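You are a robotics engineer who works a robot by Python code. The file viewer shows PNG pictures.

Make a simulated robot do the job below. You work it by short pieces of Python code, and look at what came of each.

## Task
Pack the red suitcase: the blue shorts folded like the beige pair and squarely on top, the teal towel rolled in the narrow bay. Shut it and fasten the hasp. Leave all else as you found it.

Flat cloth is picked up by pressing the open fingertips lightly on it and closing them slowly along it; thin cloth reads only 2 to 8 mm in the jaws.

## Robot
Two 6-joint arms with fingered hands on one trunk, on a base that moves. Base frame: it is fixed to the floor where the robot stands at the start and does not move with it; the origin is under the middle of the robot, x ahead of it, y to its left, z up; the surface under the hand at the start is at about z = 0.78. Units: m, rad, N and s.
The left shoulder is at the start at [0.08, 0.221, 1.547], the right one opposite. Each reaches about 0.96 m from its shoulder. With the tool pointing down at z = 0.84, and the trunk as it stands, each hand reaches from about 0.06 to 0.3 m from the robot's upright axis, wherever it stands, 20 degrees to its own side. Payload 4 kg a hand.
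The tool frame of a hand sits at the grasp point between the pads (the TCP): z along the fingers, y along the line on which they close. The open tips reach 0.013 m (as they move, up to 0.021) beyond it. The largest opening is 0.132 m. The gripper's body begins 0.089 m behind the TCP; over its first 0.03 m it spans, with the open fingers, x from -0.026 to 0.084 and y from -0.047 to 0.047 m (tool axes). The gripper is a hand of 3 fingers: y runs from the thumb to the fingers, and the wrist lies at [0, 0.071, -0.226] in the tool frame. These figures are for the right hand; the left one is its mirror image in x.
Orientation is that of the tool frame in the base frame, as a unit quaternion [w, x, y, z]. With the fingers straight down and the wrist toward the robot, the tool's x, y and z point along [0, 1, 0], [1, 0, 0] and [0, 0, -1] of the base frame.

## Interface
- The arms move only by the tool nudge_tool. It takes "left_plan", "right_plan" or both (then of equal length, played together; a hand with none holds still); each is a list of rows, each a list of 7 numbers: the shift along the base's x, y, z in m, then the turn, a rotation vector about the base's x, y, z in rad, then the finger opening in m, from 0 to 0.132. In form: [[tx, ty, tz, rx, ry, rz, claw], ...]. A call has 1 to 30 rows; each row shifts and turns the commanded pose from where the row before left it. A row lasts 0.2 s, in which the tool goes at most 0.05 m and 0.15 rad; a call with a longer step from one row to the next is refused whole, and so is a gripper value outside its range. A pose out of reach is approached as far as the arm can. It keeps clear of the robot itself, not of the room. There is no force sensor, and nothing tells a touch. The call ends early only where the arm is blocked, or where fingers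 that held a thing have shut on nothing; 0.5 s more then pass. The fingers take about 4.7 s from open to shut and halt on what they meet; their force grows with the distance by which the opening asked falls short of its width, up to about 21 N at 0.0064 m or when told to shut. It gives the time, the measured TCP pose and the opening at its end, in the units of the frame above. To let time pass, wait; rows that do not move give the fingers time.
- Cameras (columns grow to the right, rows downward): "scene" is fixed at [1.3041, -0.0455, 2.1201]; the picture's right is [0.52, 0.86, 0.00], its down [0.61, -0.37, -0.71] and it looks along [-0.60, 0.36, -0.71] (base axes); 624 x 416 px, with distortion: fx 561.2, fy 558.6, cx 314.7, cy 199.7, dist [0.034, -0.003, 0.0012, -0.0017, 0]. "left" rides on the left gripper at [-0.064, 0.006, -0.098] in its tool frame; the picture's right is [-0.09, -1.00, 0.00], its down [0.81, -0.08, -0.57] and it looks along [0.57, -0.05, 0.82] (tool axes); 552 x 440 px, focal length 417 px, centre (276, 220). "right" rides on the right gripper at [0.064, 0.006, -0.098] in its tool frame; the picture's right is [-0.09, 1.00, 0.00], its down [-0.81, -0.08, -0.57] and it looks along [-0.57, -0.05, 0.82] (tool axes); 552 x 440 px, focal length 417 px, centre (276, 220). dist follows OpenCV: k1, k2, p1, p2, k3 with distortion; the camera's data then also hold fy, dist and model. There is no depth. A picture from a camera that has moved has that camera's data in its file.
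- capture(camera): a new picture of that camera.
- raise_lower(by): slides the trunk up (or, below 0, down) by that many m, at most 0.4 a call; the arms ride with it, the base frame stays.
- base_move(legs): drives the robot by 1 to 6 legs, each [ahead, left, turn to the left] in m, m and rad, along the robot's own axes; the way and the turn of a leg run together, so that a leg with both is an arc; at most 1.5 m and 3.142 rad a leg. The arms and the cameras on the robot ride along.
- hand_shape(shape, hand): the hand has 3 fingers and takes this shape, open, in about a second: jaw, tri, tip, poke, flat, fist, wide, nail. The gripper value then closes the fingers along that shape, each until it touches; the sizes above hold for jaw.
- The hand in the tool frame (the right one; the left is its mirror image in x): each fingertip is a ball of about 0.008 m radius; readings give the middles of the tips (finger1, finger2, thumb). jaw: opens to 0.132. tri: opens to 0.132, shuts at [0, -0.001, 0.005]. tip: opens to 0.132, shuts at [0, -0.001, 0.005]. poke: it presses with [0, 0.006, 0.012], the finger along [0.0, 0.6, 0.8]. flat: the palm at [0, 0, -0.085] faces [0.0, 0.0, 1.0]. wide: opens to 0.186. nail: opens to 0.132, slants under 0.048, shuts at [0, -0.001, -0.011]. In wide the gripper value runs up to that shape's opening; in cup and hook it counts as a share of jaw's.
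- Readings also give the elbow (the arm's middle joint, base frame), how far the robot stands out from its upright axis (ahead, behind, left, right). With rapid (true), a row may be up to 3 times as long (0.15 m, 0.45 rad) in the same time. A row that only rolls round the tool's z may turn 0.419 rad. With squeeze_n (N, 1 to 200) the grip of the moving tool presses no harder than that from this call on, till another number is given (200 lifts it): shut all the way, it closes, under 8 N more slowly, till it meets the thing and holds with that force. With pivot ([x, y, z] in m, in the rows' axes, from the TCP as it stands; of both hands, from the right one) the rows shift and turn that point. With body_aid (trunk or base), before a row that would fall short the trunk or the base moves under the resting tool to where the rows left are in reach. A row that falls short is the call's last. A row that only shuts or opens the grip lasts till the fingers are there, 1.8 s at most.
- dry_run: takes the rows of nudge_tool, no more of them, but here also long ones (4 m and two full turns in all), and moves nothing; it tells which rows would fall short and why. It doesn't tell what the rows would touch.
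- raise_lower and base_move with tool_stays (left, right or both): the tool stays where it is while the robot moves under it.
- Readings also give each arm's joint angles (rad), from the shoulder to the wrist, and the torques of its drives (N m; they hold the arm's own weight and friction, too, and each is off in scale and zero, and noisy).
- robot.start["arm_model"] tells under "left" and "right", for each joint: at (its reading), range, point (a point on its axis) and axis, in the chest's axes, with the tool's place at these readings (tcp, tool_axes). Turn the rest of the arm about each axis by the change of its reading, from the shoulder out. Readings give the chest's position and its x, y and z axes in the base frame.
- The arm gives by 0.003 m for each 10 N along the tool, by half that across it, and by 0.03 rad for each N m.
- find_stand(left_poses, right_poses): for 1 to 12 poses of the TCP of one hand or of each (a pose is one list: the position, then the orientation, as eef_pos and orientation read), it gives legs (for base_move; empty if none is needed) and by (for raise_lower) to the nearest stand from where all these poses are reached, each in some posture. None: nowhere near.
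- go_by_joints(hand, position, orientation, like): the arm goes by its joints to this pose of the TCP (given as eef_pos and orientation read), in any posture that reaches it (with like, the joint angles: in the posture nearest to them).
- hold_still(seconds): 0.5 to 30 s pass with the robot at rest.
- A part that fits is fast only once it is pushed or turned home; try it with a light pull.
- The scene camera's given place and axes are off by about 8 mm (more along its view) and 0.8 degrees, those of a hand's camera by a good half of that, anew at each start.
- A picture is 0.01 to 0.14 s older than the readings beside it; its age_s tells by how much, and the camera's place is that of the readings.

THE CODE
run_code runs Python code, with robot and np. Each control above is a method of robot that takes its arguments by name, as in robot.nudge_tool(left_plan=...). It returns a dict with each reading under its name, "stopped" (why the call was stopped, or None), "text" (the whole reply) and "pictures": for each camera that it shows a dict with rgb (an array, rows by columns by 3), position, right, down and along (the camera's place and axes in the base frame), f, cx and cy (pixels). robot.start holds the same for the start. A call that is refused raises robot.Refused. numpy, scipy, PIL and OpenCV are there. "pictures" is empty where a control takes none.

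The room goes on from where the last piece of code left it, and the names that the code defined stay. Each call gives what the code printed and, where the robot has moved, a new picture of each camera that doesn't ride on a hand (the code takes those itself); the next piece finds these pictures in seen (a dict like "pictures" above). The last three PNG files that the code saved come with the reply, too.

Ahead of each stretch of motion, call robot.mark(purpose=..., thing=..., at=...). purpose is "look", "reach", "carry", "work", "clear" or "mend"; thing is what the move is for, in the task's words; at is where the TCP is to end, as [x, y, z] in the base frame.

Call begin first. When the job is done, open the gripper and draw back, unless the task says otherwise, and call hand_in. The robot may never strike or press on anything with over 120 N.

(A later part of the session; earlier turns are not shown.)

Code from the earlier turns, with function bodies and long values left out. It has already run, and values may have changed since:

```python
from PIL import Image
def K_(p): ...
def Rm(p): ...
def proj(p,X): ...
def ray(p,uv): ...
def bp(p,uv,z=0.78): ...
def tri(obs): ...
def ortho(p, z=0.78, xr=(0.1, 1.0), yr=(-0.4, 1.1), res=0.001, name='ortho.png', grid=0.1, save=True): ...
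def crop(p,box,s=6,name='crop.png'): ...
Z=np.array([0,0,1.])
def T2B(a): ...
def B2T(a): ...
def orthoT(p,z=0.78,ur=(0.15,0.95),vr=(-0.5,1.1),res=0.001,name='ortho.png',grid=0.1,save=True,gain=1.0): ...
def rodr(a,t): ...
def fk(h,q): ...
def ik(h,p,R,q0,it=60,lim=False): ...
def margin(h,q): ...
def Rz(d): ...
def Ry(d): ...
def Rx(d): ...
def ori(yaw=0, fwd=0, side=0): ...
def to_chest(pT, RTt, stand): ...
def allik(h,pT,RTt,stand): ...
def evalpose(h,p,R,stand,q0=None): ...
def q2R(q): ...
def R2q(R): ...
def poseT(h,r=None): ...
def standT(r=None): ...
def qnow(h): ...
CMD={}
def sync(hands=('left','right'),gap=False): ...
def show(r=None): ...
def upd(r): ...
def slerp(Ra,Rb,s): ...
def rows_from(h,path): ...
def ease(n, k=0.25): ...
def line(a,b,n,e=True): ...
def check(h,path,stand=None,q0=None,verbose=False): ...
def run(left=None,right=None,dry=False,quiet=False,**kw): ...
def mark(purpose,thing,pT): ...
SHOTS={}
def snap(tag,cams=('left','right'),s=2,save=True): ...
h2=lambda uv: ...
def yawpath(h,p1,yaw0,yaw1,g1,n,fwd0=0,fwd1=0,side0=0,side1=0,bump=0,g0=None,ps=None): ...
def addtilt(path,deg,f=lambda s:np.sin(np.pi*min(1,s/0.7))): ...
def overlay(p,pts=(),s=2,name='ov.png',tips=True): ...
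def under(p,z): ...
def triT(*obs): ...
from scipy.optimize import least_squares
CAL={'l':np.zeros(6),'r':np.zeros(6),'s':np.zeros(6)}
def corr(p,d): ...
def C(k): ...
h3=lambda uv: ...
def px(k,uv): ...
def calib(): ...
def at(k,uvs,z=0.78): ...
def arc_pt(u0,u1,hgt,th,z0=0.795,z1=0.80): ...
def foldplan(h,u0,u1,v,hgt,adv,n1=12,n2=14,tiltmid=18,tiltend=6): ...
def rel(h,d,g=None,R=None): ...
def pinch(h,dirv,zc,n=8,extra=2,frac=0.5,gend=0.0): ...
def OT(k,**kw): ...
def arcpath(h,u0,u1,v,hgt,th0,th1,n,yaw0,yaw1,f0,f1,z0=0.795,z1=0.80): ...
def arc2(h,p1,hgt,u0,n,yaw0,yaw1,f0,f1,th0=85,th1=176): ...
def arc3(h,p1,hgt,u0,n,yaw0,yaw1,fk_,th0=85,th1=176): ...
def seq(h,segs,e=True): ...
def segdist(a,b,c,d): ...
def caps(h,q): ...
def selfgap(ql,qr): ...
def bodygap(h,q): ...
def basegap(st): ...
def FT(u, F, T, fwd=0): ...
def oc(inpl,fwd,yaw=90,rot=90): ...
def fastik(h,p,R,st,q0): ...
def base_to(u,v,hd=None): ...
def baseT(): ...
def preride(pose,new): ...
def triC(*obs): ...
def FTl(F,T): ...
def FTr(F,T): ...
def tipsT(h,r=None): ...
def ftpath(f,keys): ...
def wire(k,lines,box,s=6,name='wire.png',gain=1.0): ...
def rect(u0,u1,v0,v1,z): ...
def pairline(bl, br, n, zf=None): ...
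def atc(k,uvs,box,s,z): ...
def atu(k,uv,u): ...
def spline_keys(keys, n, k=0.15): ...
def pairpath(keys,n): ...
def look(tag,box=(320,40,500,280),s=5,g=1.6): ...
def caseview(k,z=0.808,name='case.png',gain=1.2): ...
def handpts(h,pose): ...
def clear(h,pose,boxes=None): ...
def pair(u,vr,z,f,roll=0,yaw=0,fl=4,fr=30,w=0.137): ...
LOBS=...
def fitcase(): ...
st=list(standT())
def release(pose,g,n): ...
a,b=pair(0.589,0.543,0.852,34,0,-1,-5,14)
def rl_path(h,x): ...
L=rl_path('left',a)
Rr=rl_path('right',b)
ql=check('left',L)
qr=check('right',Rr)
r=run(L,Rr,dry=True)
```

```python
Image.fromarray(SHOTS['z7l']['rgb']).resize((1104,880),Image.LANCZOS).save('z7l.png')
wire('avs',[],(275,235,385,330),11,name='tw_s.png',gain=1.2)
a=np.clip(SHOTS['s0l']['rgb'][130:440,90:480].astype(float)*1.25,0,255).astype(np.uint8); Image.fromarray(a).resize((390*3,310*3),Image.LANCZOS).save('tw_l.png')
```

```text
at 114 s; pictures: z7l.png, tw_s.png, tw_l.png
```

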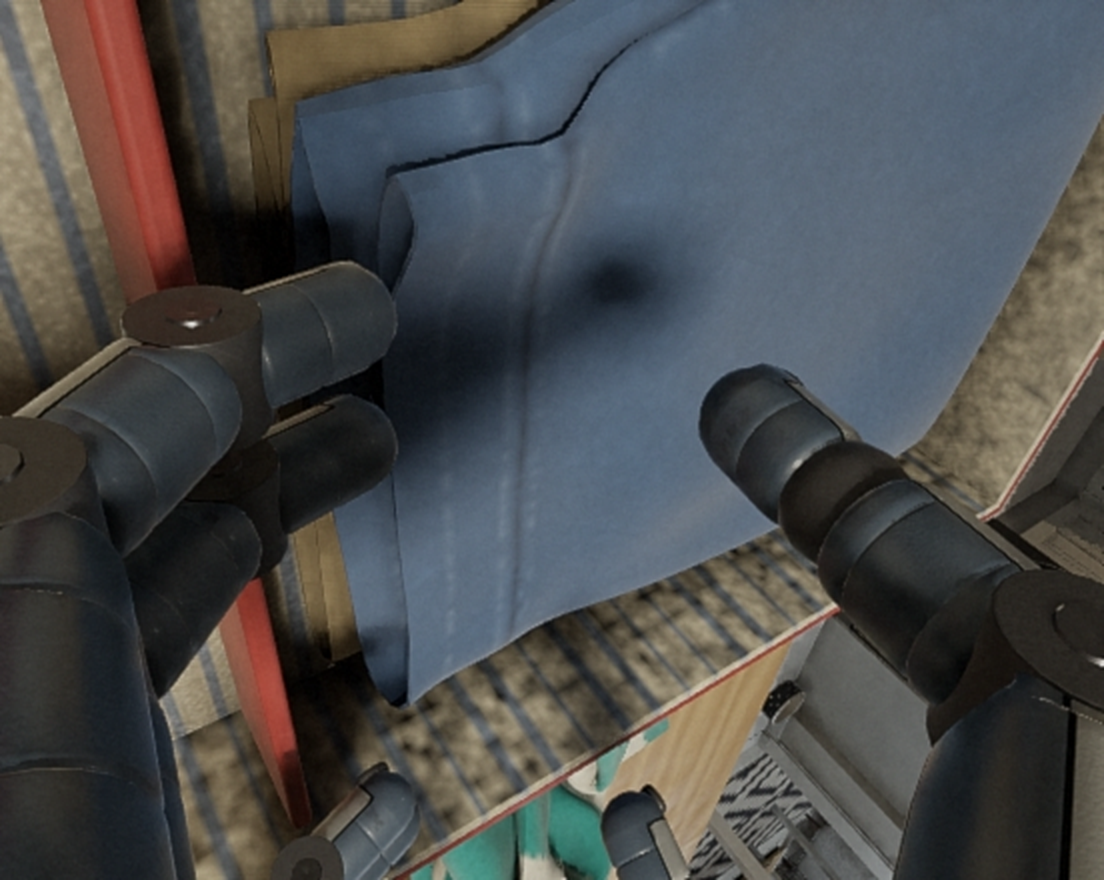

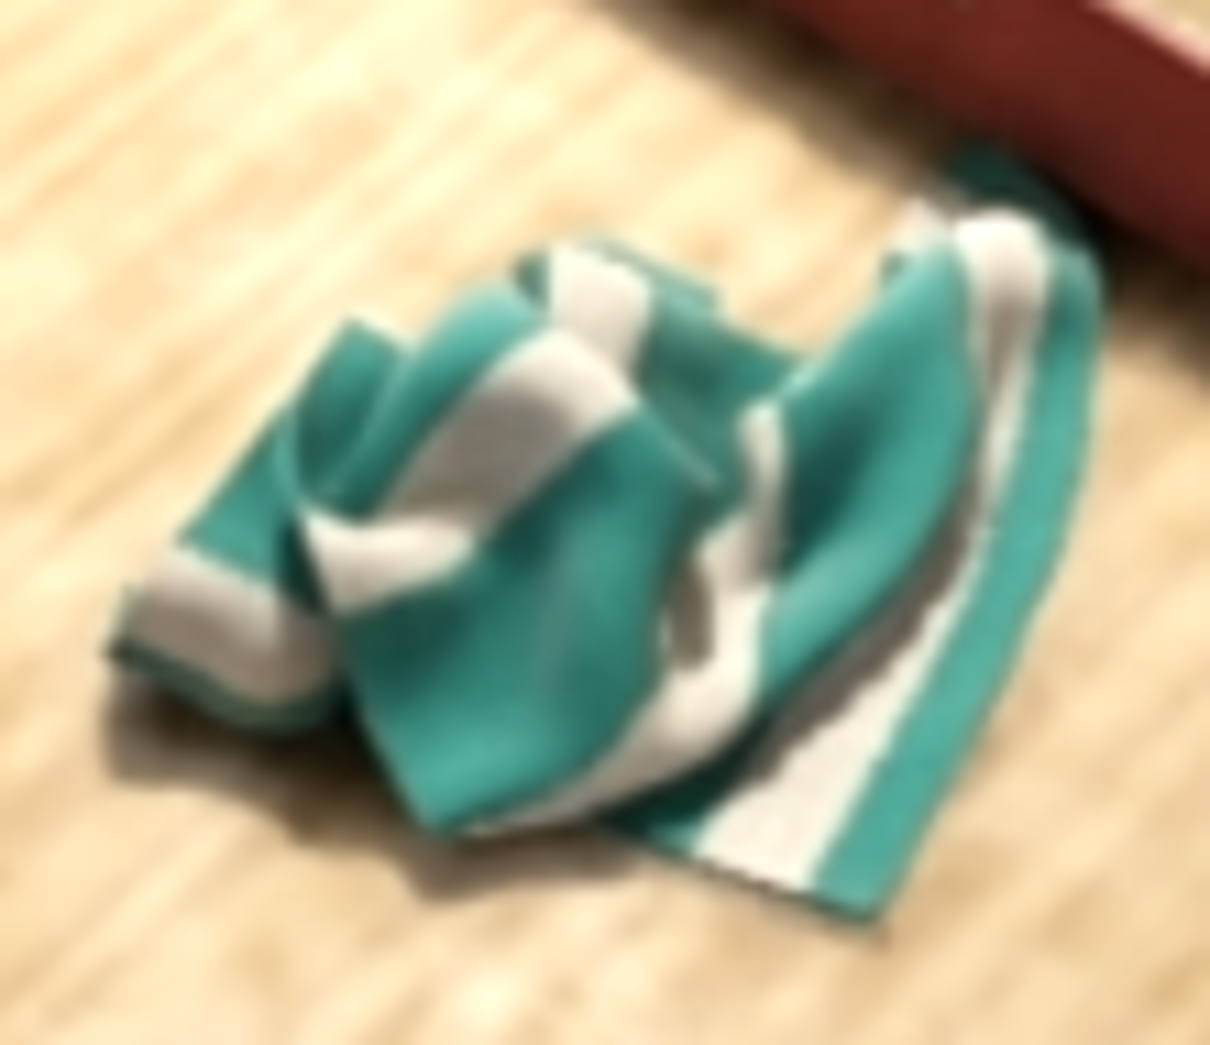

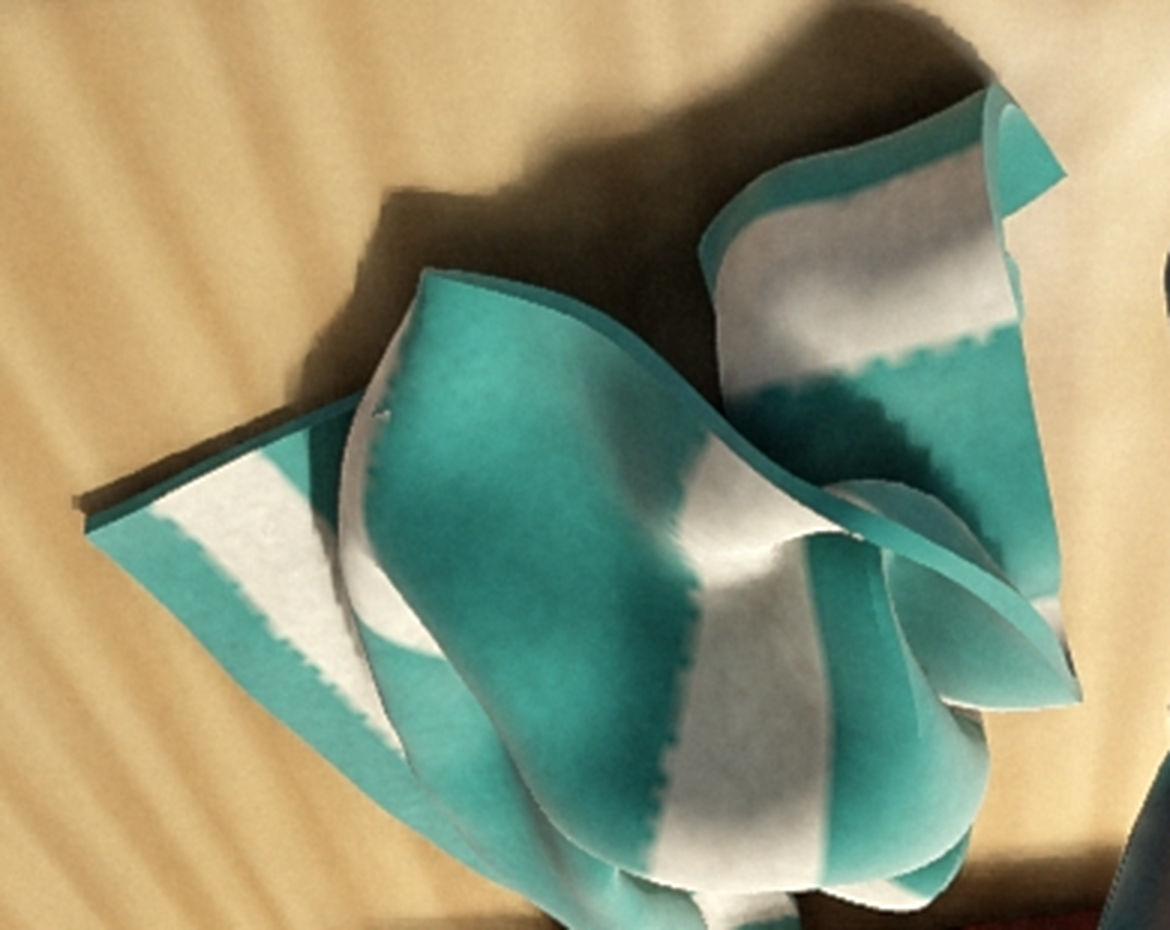

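```python
NEW=(0.10,0.0,14)
hl=(np.array([0.61,0.49,0.99]),ori(178,5),0.06); hr=(np.array([0.72,0.255,0.97]),ori(195,5),0.06)
pl_,pr_=preride(hl,NEW),preride(hr,NEW); print(pl_[0],pr_[0])
L=line(CMD['left'],pl_,10); Rr=line(CMD['right'],pr_,10)
L=[(p+Z*0.02*np.sin(np.pi*(i+1)/10),R,g) for i,(p,R,g) in enumerate(L)];Rr=[(p+Z*0.03*np.sin(np.pi*(i+1)/10),R,g) for i,(p,R,g) in enumerate(Rr)]
ql=check('left',L);qr=check('right',Rr);print(min(selfgap(a_,b_) for a_,b_ in zip(ql,qr)),min(clear('right',x) for x in Rr),min(clear('left',x) for x in L))
r=run(L,Rr,dry=True)
if 'fall short' not in r['text']:
    mark('reach','teal towel',[0.73,0.265,0.80])
    run(L,Rr,quiet=True); snap('t0',s=1)
    r=upd(robot.base_move(legs=[base_to(NEW[0],NEW[1])])); CMD['left']=hl;CMD['right']=hr; show(); print(r['text'][-100:]); sync(); snap('t1'); snap('t1',('scene',),save=False)
```

```text
[0.5312 0.6866 0.99  ] [0.6406 0.4513 0.97  ]
left worst margin (rad,row,joint) (np.float64(0.43), 9, 5) max joint step 0.13 end q [ 0.33  0.3   1.69  0.43 -1.34  2.57]
right worst margin (rad,row,joint) (np.float64(0.48), 9, 5) max joint step 0.2 end q [-0.57  0.61  1.14 -0.45 -1.11 -2.53]
(np.float64(0.067), 'fore', 'wr') (np.float64(0.017), 'front') (np.float64(0.026), 'div')
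left rows 10 max step 0.0173 0.063
right rows 10 max step 0.0231 0.073
every row is in reach
left fingertips at the last pose, as now bent (base frame): [[0.243, 0.825, 0.982], [0.249, 0.802, 0.981], [0.307, 0.832, 0.988]]
right fingertips at the last pose, as now bent (base frame): [[0.438, 0.609, 0.962], [0.424, 0.629, 0.961], [0.484, 0.655, 0.968]]
t 119.5 stopped None stand [ 0.102  0.007 13.975  1.45 ]
left [0.6093 0.4933 0.9894] err [-0.0007  0.0033 -0.0006] rot [ 0.001 -0.002 -0.   ] gap 0.0587 tips [[-0.0117, 0.037, 0.0053], [0.0115, 0.0366, 0.0052], [0.0, -0.0381, 0.0044]]
    q [0.333, 0.288, 0.0, 1.716, 0.431, -1.333, 2.571] tau [-0.99, 15.19, 0.52, 6.85, 0.17, 0.64, -0.05]
right [0.7194 0.2572 0.9698] err [-0.0006  0.0022 -0.0002] rot [-0.002  0.001 -0.004] gap 0.0584 tips [[0.0116, 0.0368, 0.0047], [-0.0117, 0.0368, 0.0047], [0.0006, -0.038, 0.0037]]
    q [-0.576, 0.6, 0.0, 1.164, -0.449, -1.114, -2.527] tau [-0.48, 18.35, 1.66, 8.95, -0.02, 0.25, -0.14]
0401, 1.45]
chest axes: [[0.837, 0.5472, -0.0028], [-0.5473, 0.837, -0.0019], [0.0013, 0.0031, 1.0]]
at 120 s; pictures: scene, t0_right.png, t1_left.png, t1_right.png
```

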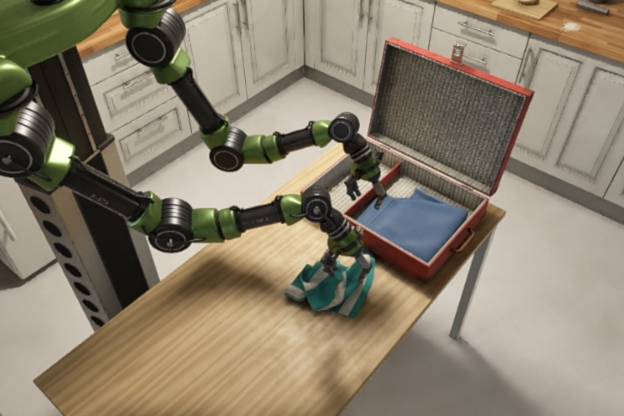

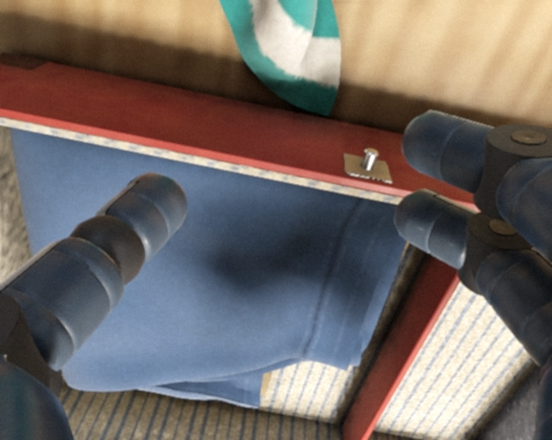

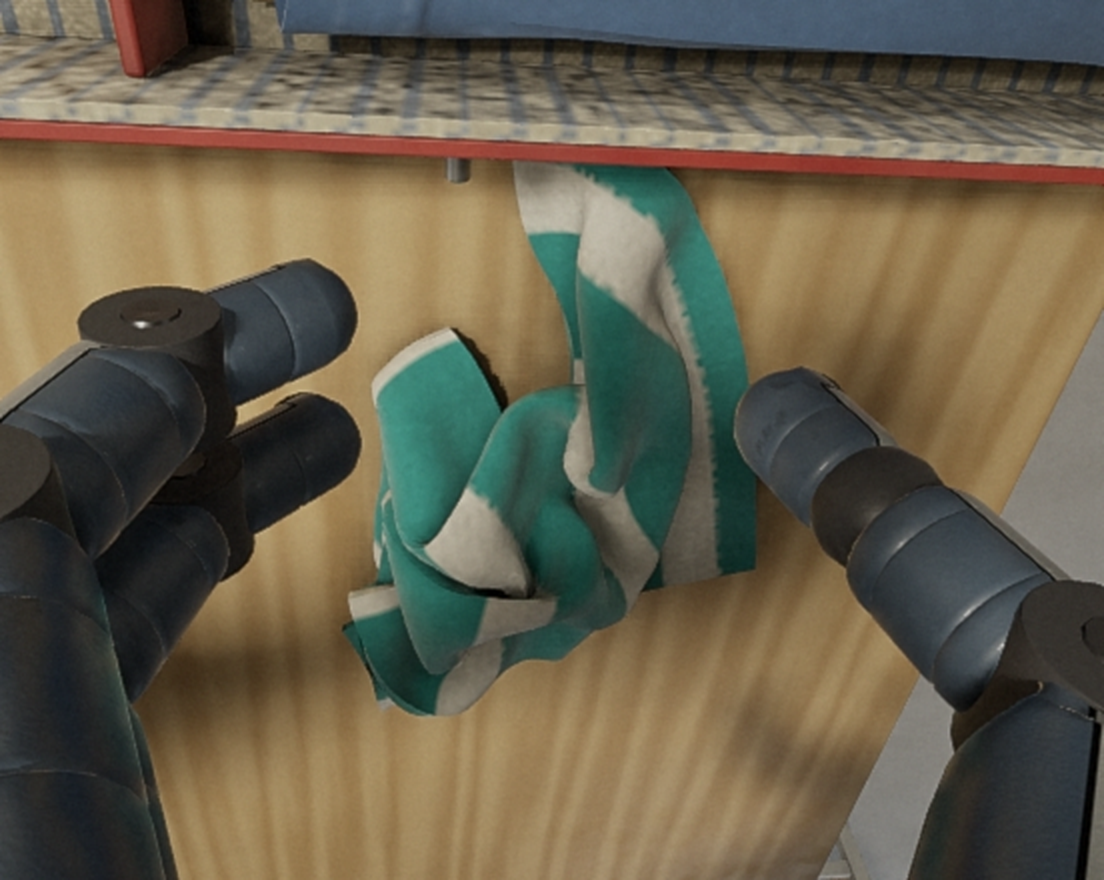

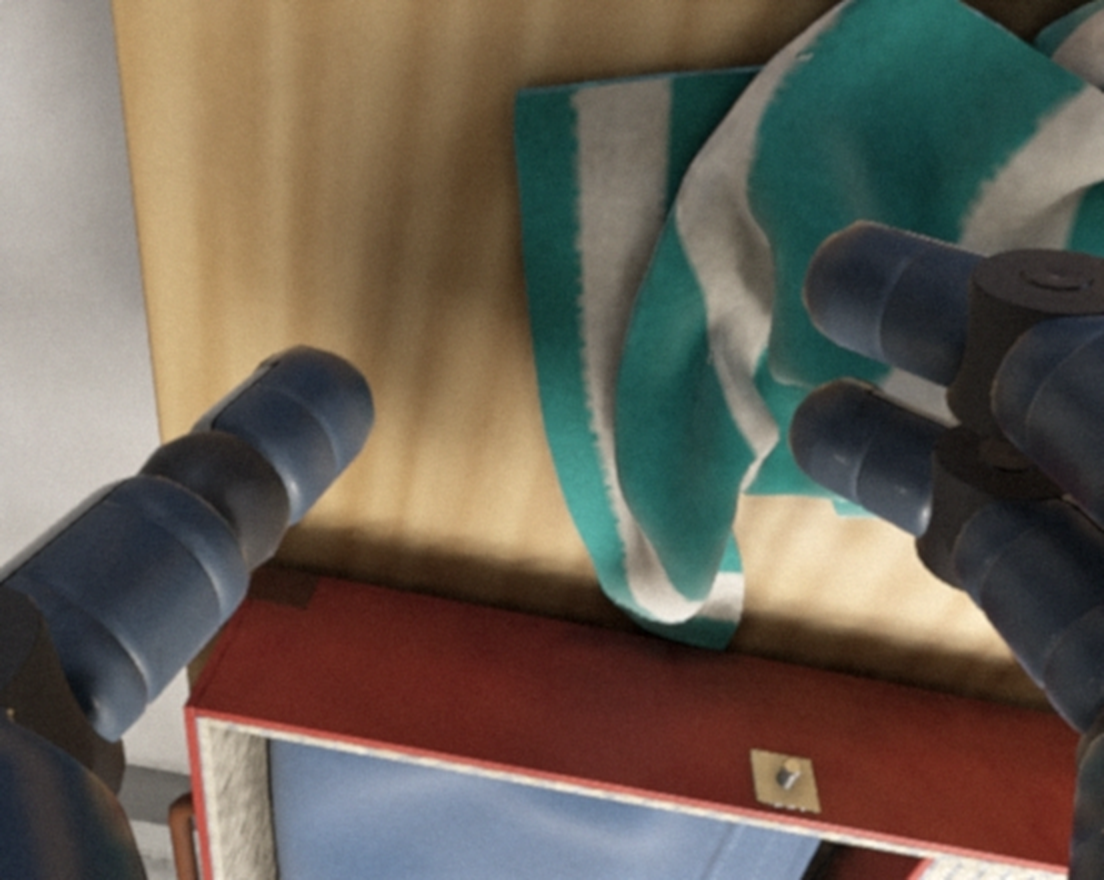

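```python
A_=triC(('t1l',(755,570)),('t1r',(517,93)),('s0l',(238,612)))
print('B',triC(('t1r',(727,648)),('t0r',(660,230))))
print('stud tip',triC(('t1l',(457,181)),('t1r',(792,762)),('t0r',(744,304))))
print('lobe corner',triC(('s0l',(464,440)),('s0s',(942,933))))
OT('t1l',z=0.787,ur=(0.48,0.85),vr=(0.12,0.52),res=0.0004,name='a.png',grid=0.05,gain=1.5)
OT('t1r',z=0.787,ur=(0.48,0.85),vr=(0.12,0.52),res=0.0004,name='b.png',grid=0.05,gain=1.3)
```

```text
[0.7511 0.2612 0.7832] [[-0.2, -0.1], [-0.1, -0.2], [-0.1, 0.2]]
[0.6163 0.4894 0.7858] [[-0.5, 0.1], [0.7, -0.1]]
B [0.6163 0.4894 0.7858]
[0.5955 0.4837 0.848 ] [[-0.1, -0.4], [0.1, 0.4], [-0.0, -0.8]]
stud tip [0.5955 0.4837 0.848 ]
[0.6509 0.2006 0.7973] [[-0.5, -1.3], [0.1, -0.2]]
lobe corner [0.6509 0.2006 0.7973]
at 120 s; pictures: a.png, b.png
```

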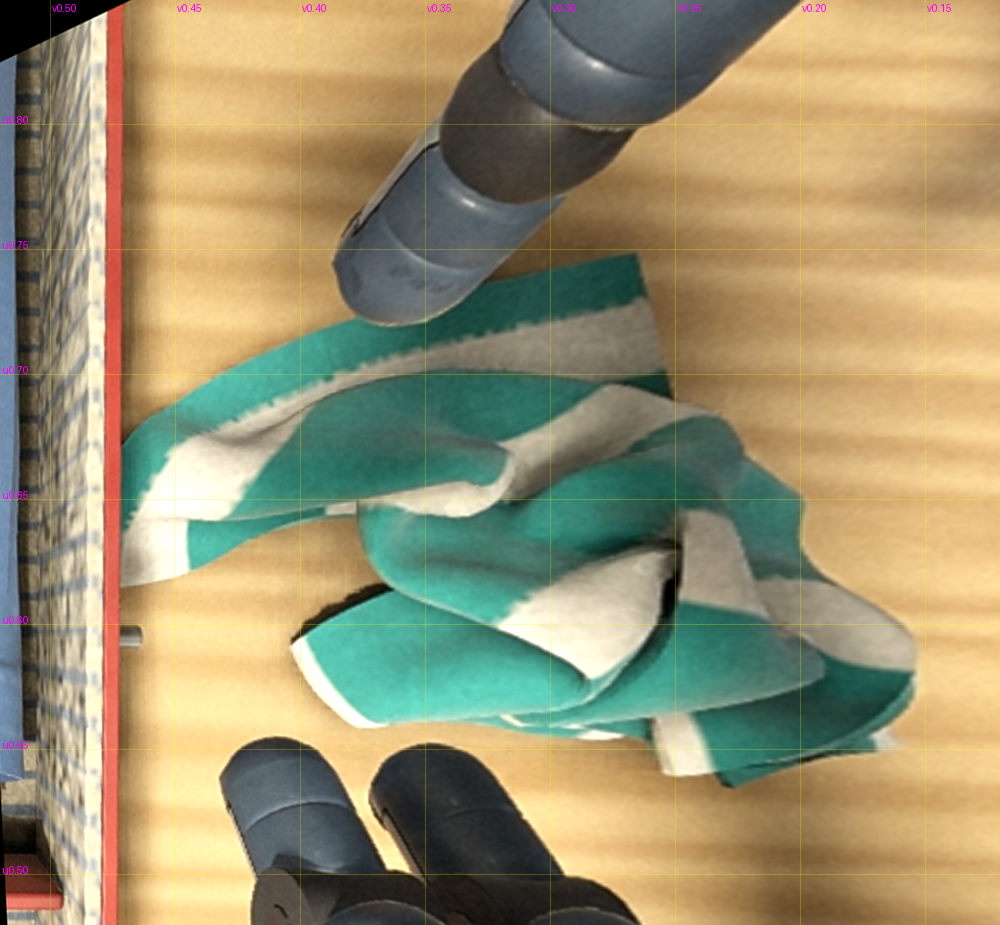

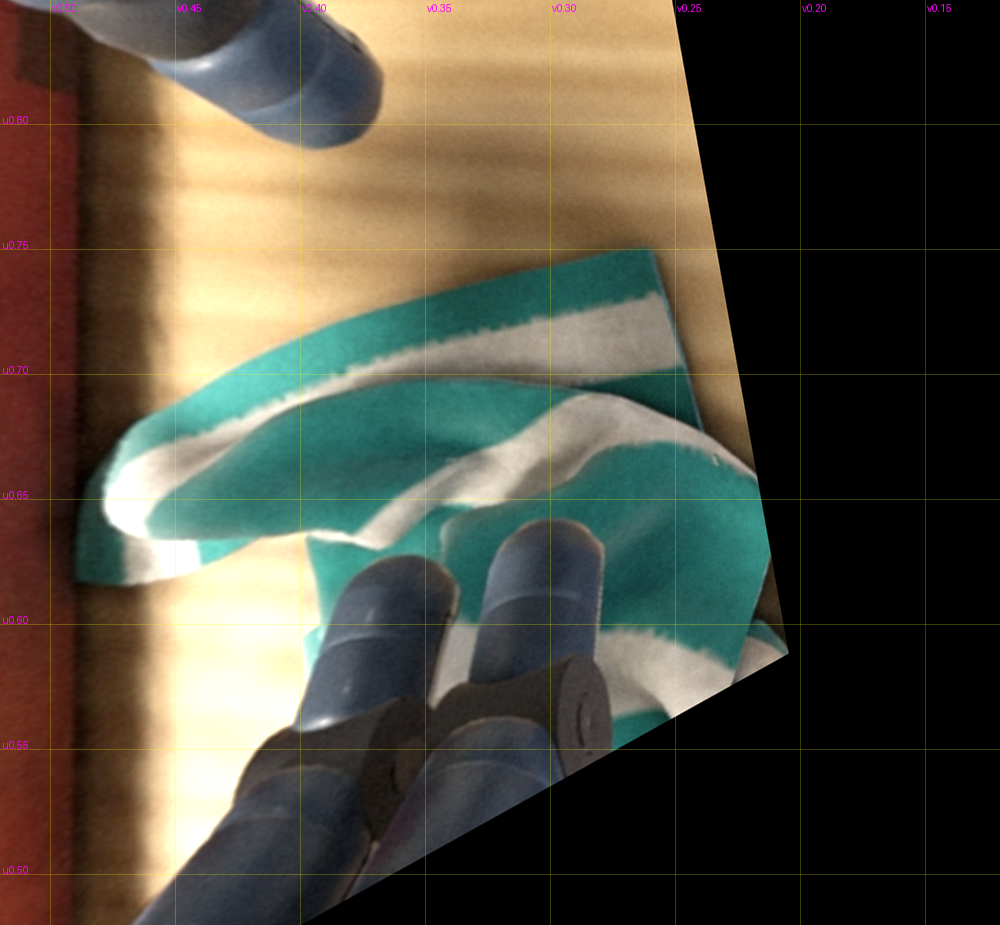

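```python
gA=(np.array([0.7265,0.2845,0.7955]),Rz(11.5)@ori(180,-3.5),0.039)
for zc in [1.45,1.40,1.36]:
    st=list(standT()); st[3]=zc; print(zc,fastik('right',gA[0],gA[1],st,qnow('right')),fastik('right',[0.77,0.12,0.81],ori(180,0),st,qnow('right')),fastik('left',[0.68,0.36,0.795],ori(172,0),st,qnow('left')))
```

```text
1.45 None [-0.3384  0.595   0.7194 -0.5265 -0.7791 -2.2821] [ 0.0182  0.3772  1.0308  0.3633 -0.7874  2.5651]
1.4 None [-0.3384  0.5358  0.9713 -0.4492 -0.9495 -2.4007] [ 0.0182  0.346   1.2258  0.3167 -0.9418  2.6368]
1.36 [-0.5646  1.004   0.1807 -0.5404 -0.717  -2.2066] [-0.3383  0.5205  1.1136 -0.4155 -1.0648 -2.4636] [ 0.0183  0.3403  1.3505  0.2936 -1.0555  2.6793]
at 120 s; pictures: none, as the robot has not moved
```

```python
Rr=line(CMD['right'],(np.r_[gA[0][:2]+[0.004,0],0.97],gA[1],0.039),5)
check('right',Rr)
run(None,Rr,quiet=True)
r=upd(robot.raise_lower(by=-0.125,tool_stays='left')); CMD['right']=(CMD['right'][0]-Z*0.125,CMD['right'][1],0.039); show(); sync()
snap('t2',save=False); overlay(C('t2r'),under(SHOTS['t2r'],0.784),name='t2r.png'); overlay(C('t2l'),under(SHOTS['t2r'],0.784),name='t2l.png')
```

```text
right worst margin (rad,row,joint) (np.float64(0.48), 0, 5) max joint step 0.09 end q [-0.56  0.82  0.81 -0.39 -1.11 -2.46]
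t 123.8 stopped None stand [ 0.102  0.006 13.97   1.326]
left [0.6093 0.4927 0.9904] err [ 0.     -0.0005  0.001 ] rot [0. 0. 0.] gap 0.0587 tips [[-0.0117, 0.037, 0.0053], [0.0115, 0.0366, 0.0052], [0.0, -0.0381, 0.0044]]
    q [0.333, 0.442, 0.0, 1.888, 0.419, -1.632, 2.705] tau [-0.58, 16.21, 0.32, 5.57, 0.13, 0.65, -0.13]
right [0.7309 0.2837 0.845 ] err [ 0.0004 -0.0008  0.    ] rot [ 0.001  0.002 -0.002] gap 0.0376 tips [[0.0111, 0.0275, 0.0051], [-0.0116, 0.0277, 0.0045], [-0.0002, -0.0286, 0.0039]]
    q [-0.562, 0.805, 0.0, 0.829, -0.387, -1.117, -2.456] tau [-1.4, 21.69, 1.77, 8.58, -0.12, 0.22, -0.03]
at 124 s; pictures: scene, t2r.png, t2l.png
```

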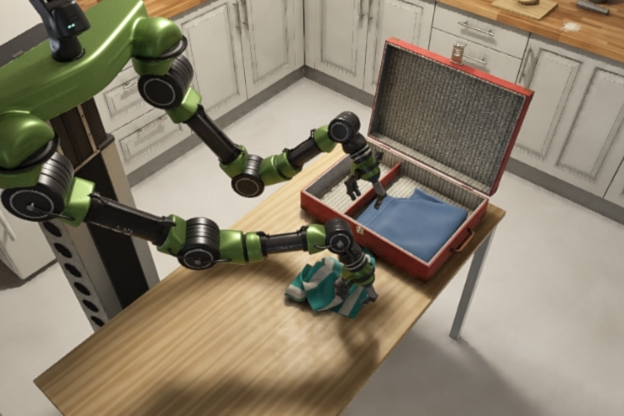

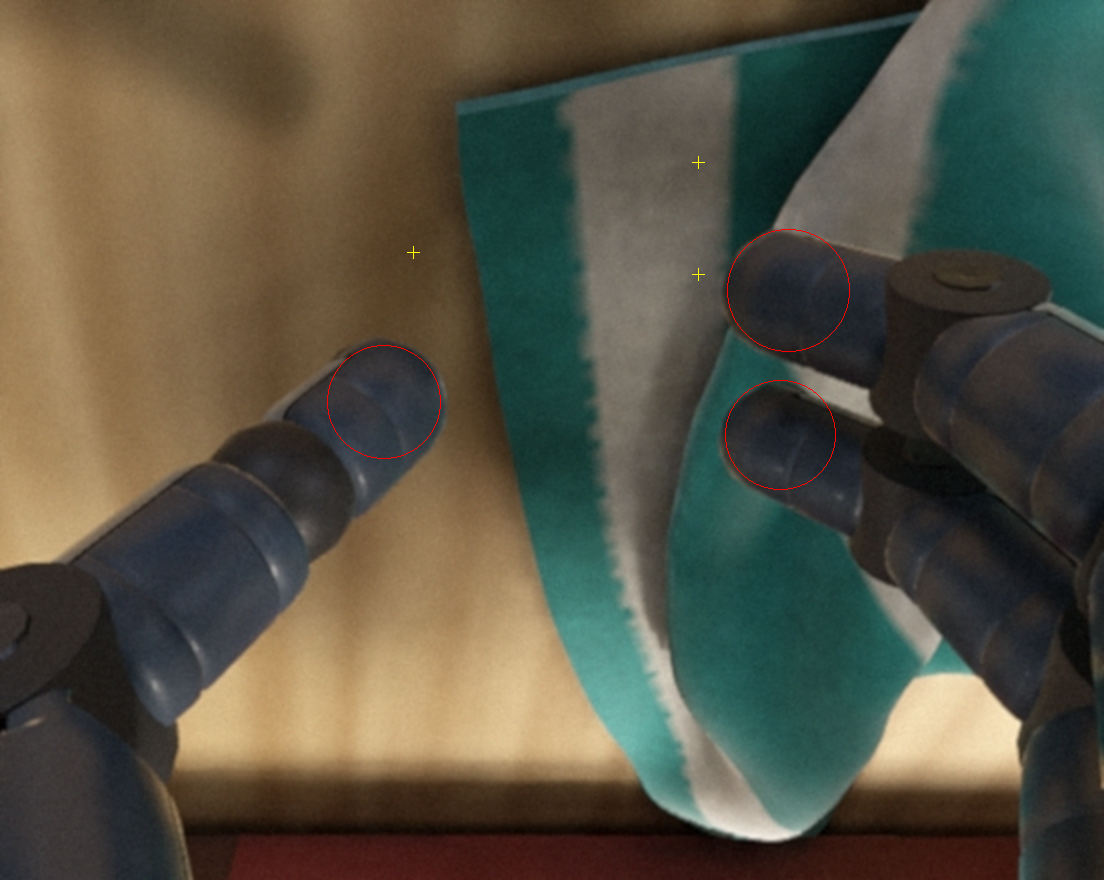

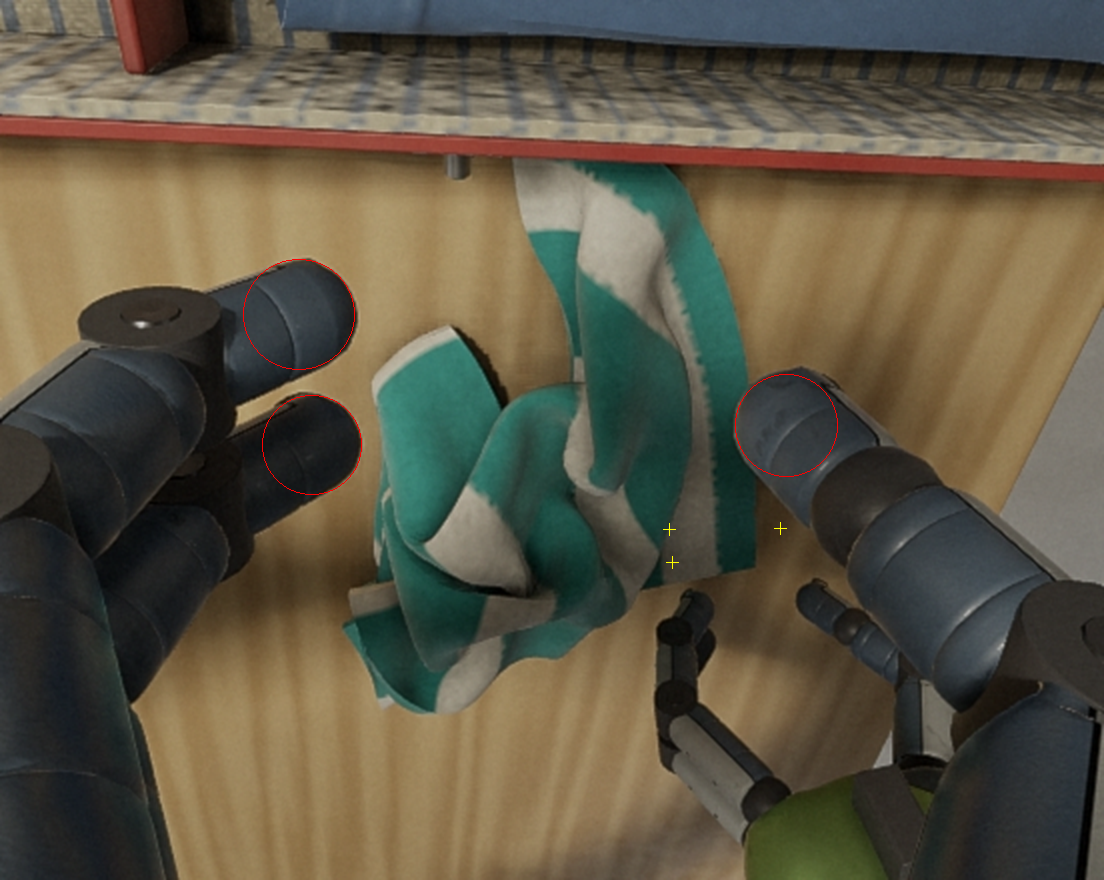

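```python
Rr=seq('right',[((np.array([0.731,0.2845,0.805]),gA[1],0.039),3),((np.array([0.725,0.284,0.7925]),gA[1],0.039),3)],False)
check('right',Rr)
run(None,Rr); snap('t3',s=1); print(tipsT('right'))
```

```text
right worst margin (rad,row,joint) (np.float64(0.57), 0, 5) max joint step 0.08 end q [-0.57  0.84  0.61 -0.43 -0.95 -2.37]
t 125.5 stopped None stand [ 0.101  0.005 13.962  1.326]
left [0.6091 0.4922 0.9901] err [-0.0002 -0.0006 -0.0003] rot [0. 0. 0.] gap 0.0587 tips [[-0.0117, 0.037, 0.0053], [0.0115, 0.0366, 0.0052], [0.0, -0.0381, 0.0044]]
    q [0.333, 0.442, 0.0, 1.887, 0.419, -1.63, 2.705] tau [-0.08, 17.01, 0.19, 5.91, 0.13, 0.79, -0.09]
right [0.7269 0.2843 0.7965] err [0.0019 0.0003 0.004 ] rot [ 0.003 -0.004 -0.002] gap 0.0386 tips [[0.0111, 0.0275, 0.0051], [-0.0116, 0.0277, 0.0045], [-0.0002, -0.0286, 0.0039]]
    q [-0.569, 0.824, 0.0, 0.649, -0.433, -0.967, -2.372] tau [-3.37, 16.32, 1.82, 6.15, 0.7, -0.25, 0.15]
[[0.7019 0.268  0.7929]
 [0.6973 0.2902 0.7936]
 [0.7547 0.2902 0.791 ]]
at 126 s; pictures: scene, t3_left.png, t3_right.png
```

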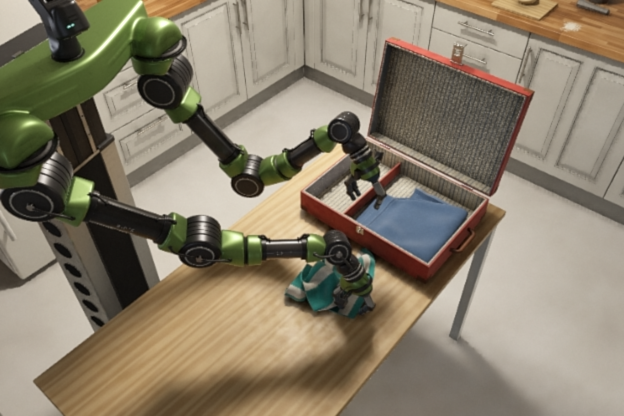

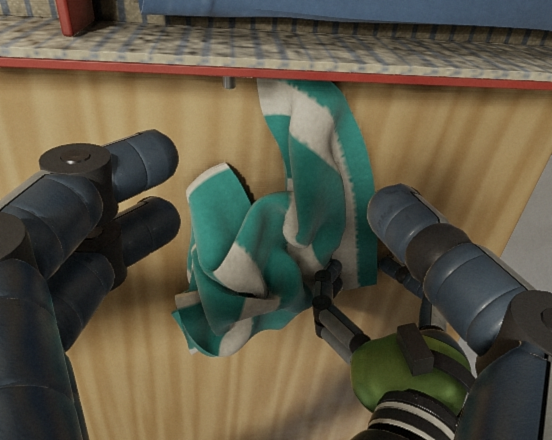

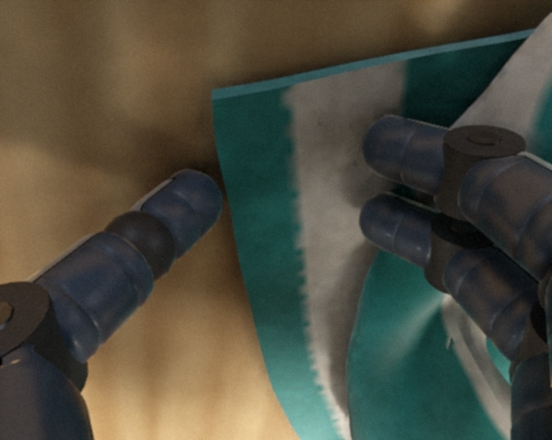

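```python
CMD_=CMD['right']; R_=Rz(11.5)@ori(180,-6); nA=Rz(11.5)@np.array([1.,0,0])
Rr=[]
for i in range(8):
    gi=0.039*(1-(i+1)/8); Rr.append((np.r_[(CMD_[0]+nA*0.5*(0.039-max(gi,0.008)))[:2],0.7938],slerp(CMD_[1],R_,min(1,(i+1)/2)),gi))
Rr+=[Rr[-1]]*2
run(None,Rr); snap('t4'); print(tipsT('right'))
```

```text
t 128.1 stopped None stand [ 0.102  0.006 13.975  1.325]
left [0.6092 0.4927 0.99  ] err [-0.0001 -0.0001 -0.0004] rot [0. 0. 0.] gap 0.0587 tips [[-0.0117, 0.037, 0.0053], [0.0115, 0.0366, 0.0052], [0.0, -0.0381, 0.0044]]
    q [0.333, 0.442, 0.0, 1.888, 0.419, -1.632, 2.705] tau [0.11, 16.46, 0.11, 6.36, 0.19, 0.53, -0.01]
right [0.7394 0.2874 0.7945] err [-0.0008  0.0003  0.0007] rot [ 0.001 -0.001  0.003] gap 0.0132 tips [[0.0128, 0.0109, 0.0039], [-0.0122, 0.0095, 0.0029], [0.0002, -0.0083, -0.0001]]
    q [-0.548, 1.054, 0.0, 0.19, -0.456, -0.784, -2.304] tau [-0.33, 20.92, 1.63, 6.89, -0.08, -0.03, -0.15]
[[0.7309 0.2726 0.7917]
 [0.7273 0.2974 0.7926]
 [0.7475 0.2889 0.7937]]
at 128 s; pictures: scene, t4_left.png, t4_right.png
```

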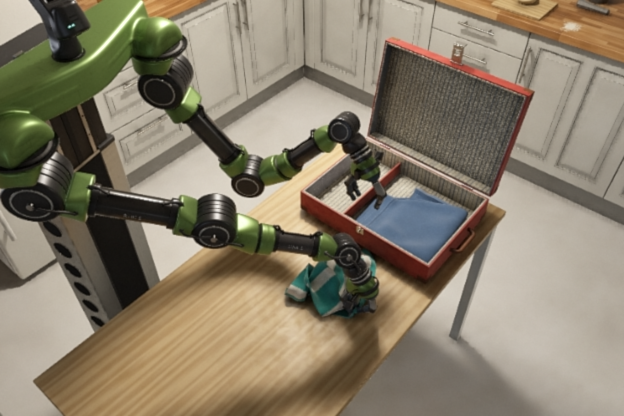

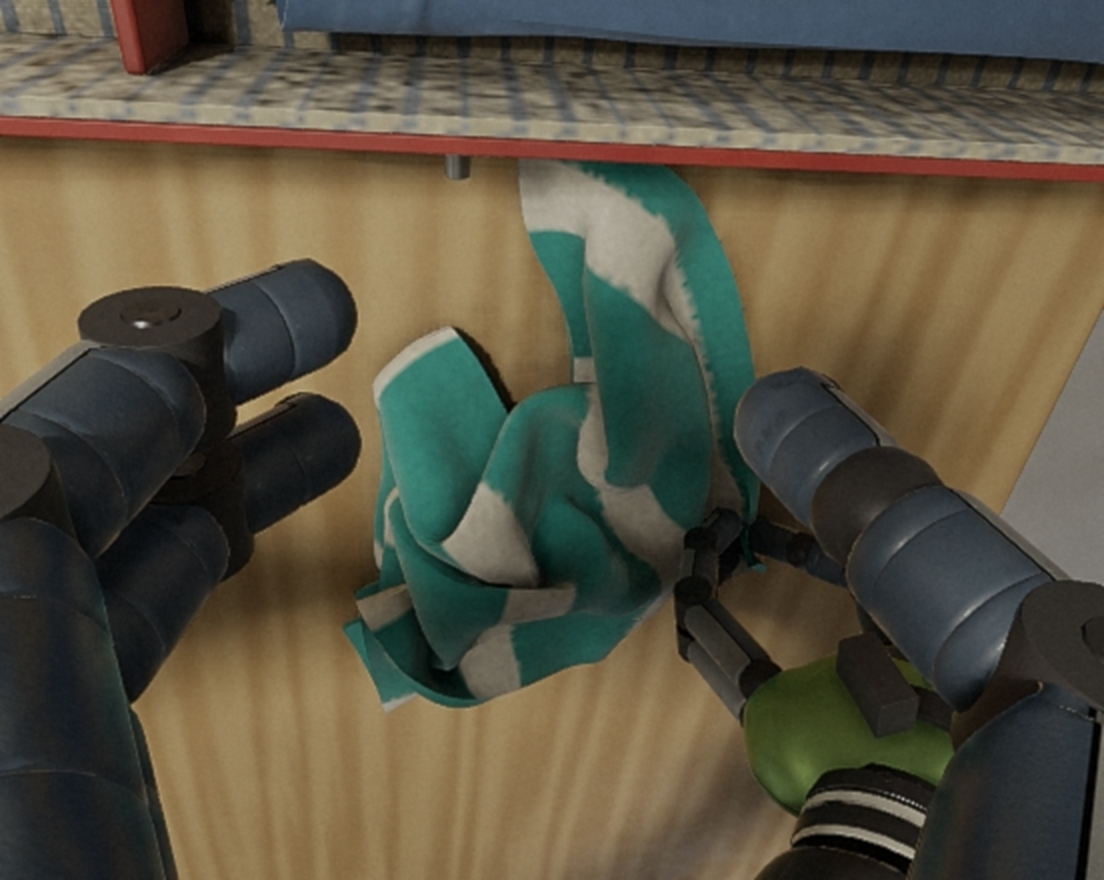

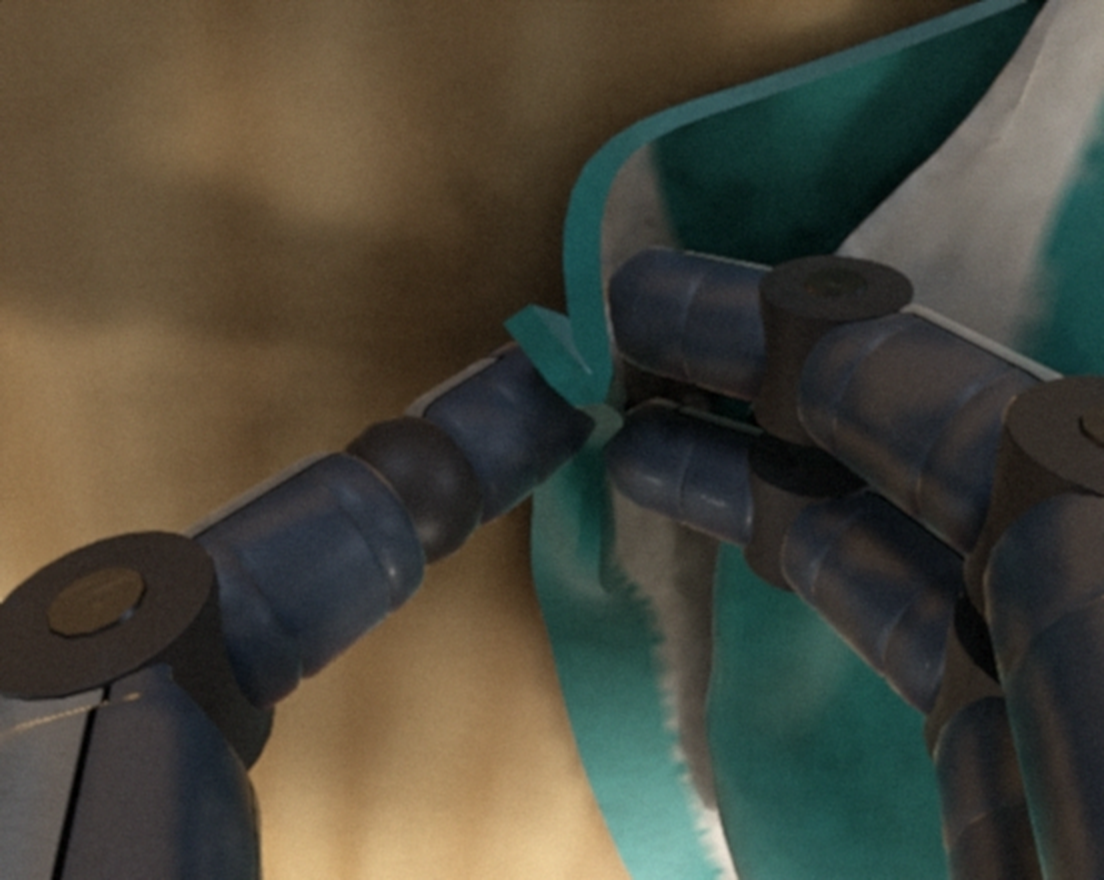

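```python
Rr=seq('right',[((np.array([0.765,0.105,0.82]),ori(180,3),0),10)])
Rr=[(p+Z*0.012*np.sin(np.pi*(i+1)/10),R,g) for i,(p,R,g) in enumerate(Rr)]
L=seq('left',[((np.array([0.66,0.39,0.93]),ori(174,2),0.05),10)])
L=[(p+Z*0.015*np.sin(np.pi*(i+1)/10),R,g) for i,(p,R,g) in enumerate(L)]
ql=check('left',L);qr=check('right',Rr);print(min(selfgap(a_,b_) for a_,b_ in zip(ql,qr)),min(clear('left',x) for x in L))
r=run(L,Rr,dry=True)
if 'fall short' not in r['text']:
    mark('work','teal towel',Rr[-1][0])
    run(L,Rr); snap('t5'); snap('t5',('scene',),save=False); wire('t5s',[],(240,220,420,380),6,name='t5s.png',gain=1.2)
```

```text
left worst margin (rad,row,joint) (np.float64(0.22), 8, 5) max joint step 0.03 end q [ 0.09  0.4   1.76  0.29 -1.49  2.78]
right worst margin (rad,row,joint) (np.float64(-0.95), 9, 2) max joint step 0.23 end q [-0.33  1.52 -0.91 -1.69 -0.38 -1.  ]
(np.float64(0.133), 'hand', 'wr') (np.float64(0.098), 'front')
left rows 10 max step 0.0176 0.011
right rows 10 max step 0.0232 0.031
every row is in reach
left fingertips at the last pose, as now bent (base frame): [[0.457, 0.589, 0.923], [0.462, 0.565, 0.923], [0.533, 0.594, 0.927]]
right fingertips at the last pose, as now bent (base frame): [[0.682, 0.335, 0.815], [0.675, 0.358, 0.816], [0.696, 0.353, 0.82]]
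t 131.6 stopped None stand [ 0.102  0.005 13.97   1.325]
left [0.6607 0.3895 0.9295] err [ 0.0007 -0.0005 -0.0005] rot [-0.004  0.004  0.001] gap 0.0502 tips [[-0.0118, 0.0329, 0.0052], [0.012, 0.0322, 0.005], [0.0002, -0.0341, 0.0044]]
    q [0.091, 0.398, 0.0, 1.772, 0.288, -1.489, 2.78] tau [-0.12, 16.86, 0.06, 6.54, 0.12, 0.57, 0.03]
right [0.7656 0.1049 0.8194] err [ 0.0006 -0.0001 -0.0006] rot [-0.004  0.003  0.007] gap 0.0109 tips [[0.0128, 0.0109, 0.0039], [-0.0125, 0.01, 0.0037], [0.0001, -0.0073, 0.0008]]
    q [-0.335, 0.45, 0.0, 1.344, -0.415, -1.164, -2.529] tau [-0.98, 16.13, 1.66, 8.96, -0.07, 0.14, -0.12]
at 132 s; pictures: scene, t5_left.png, t5_right.png, t5s.png
```

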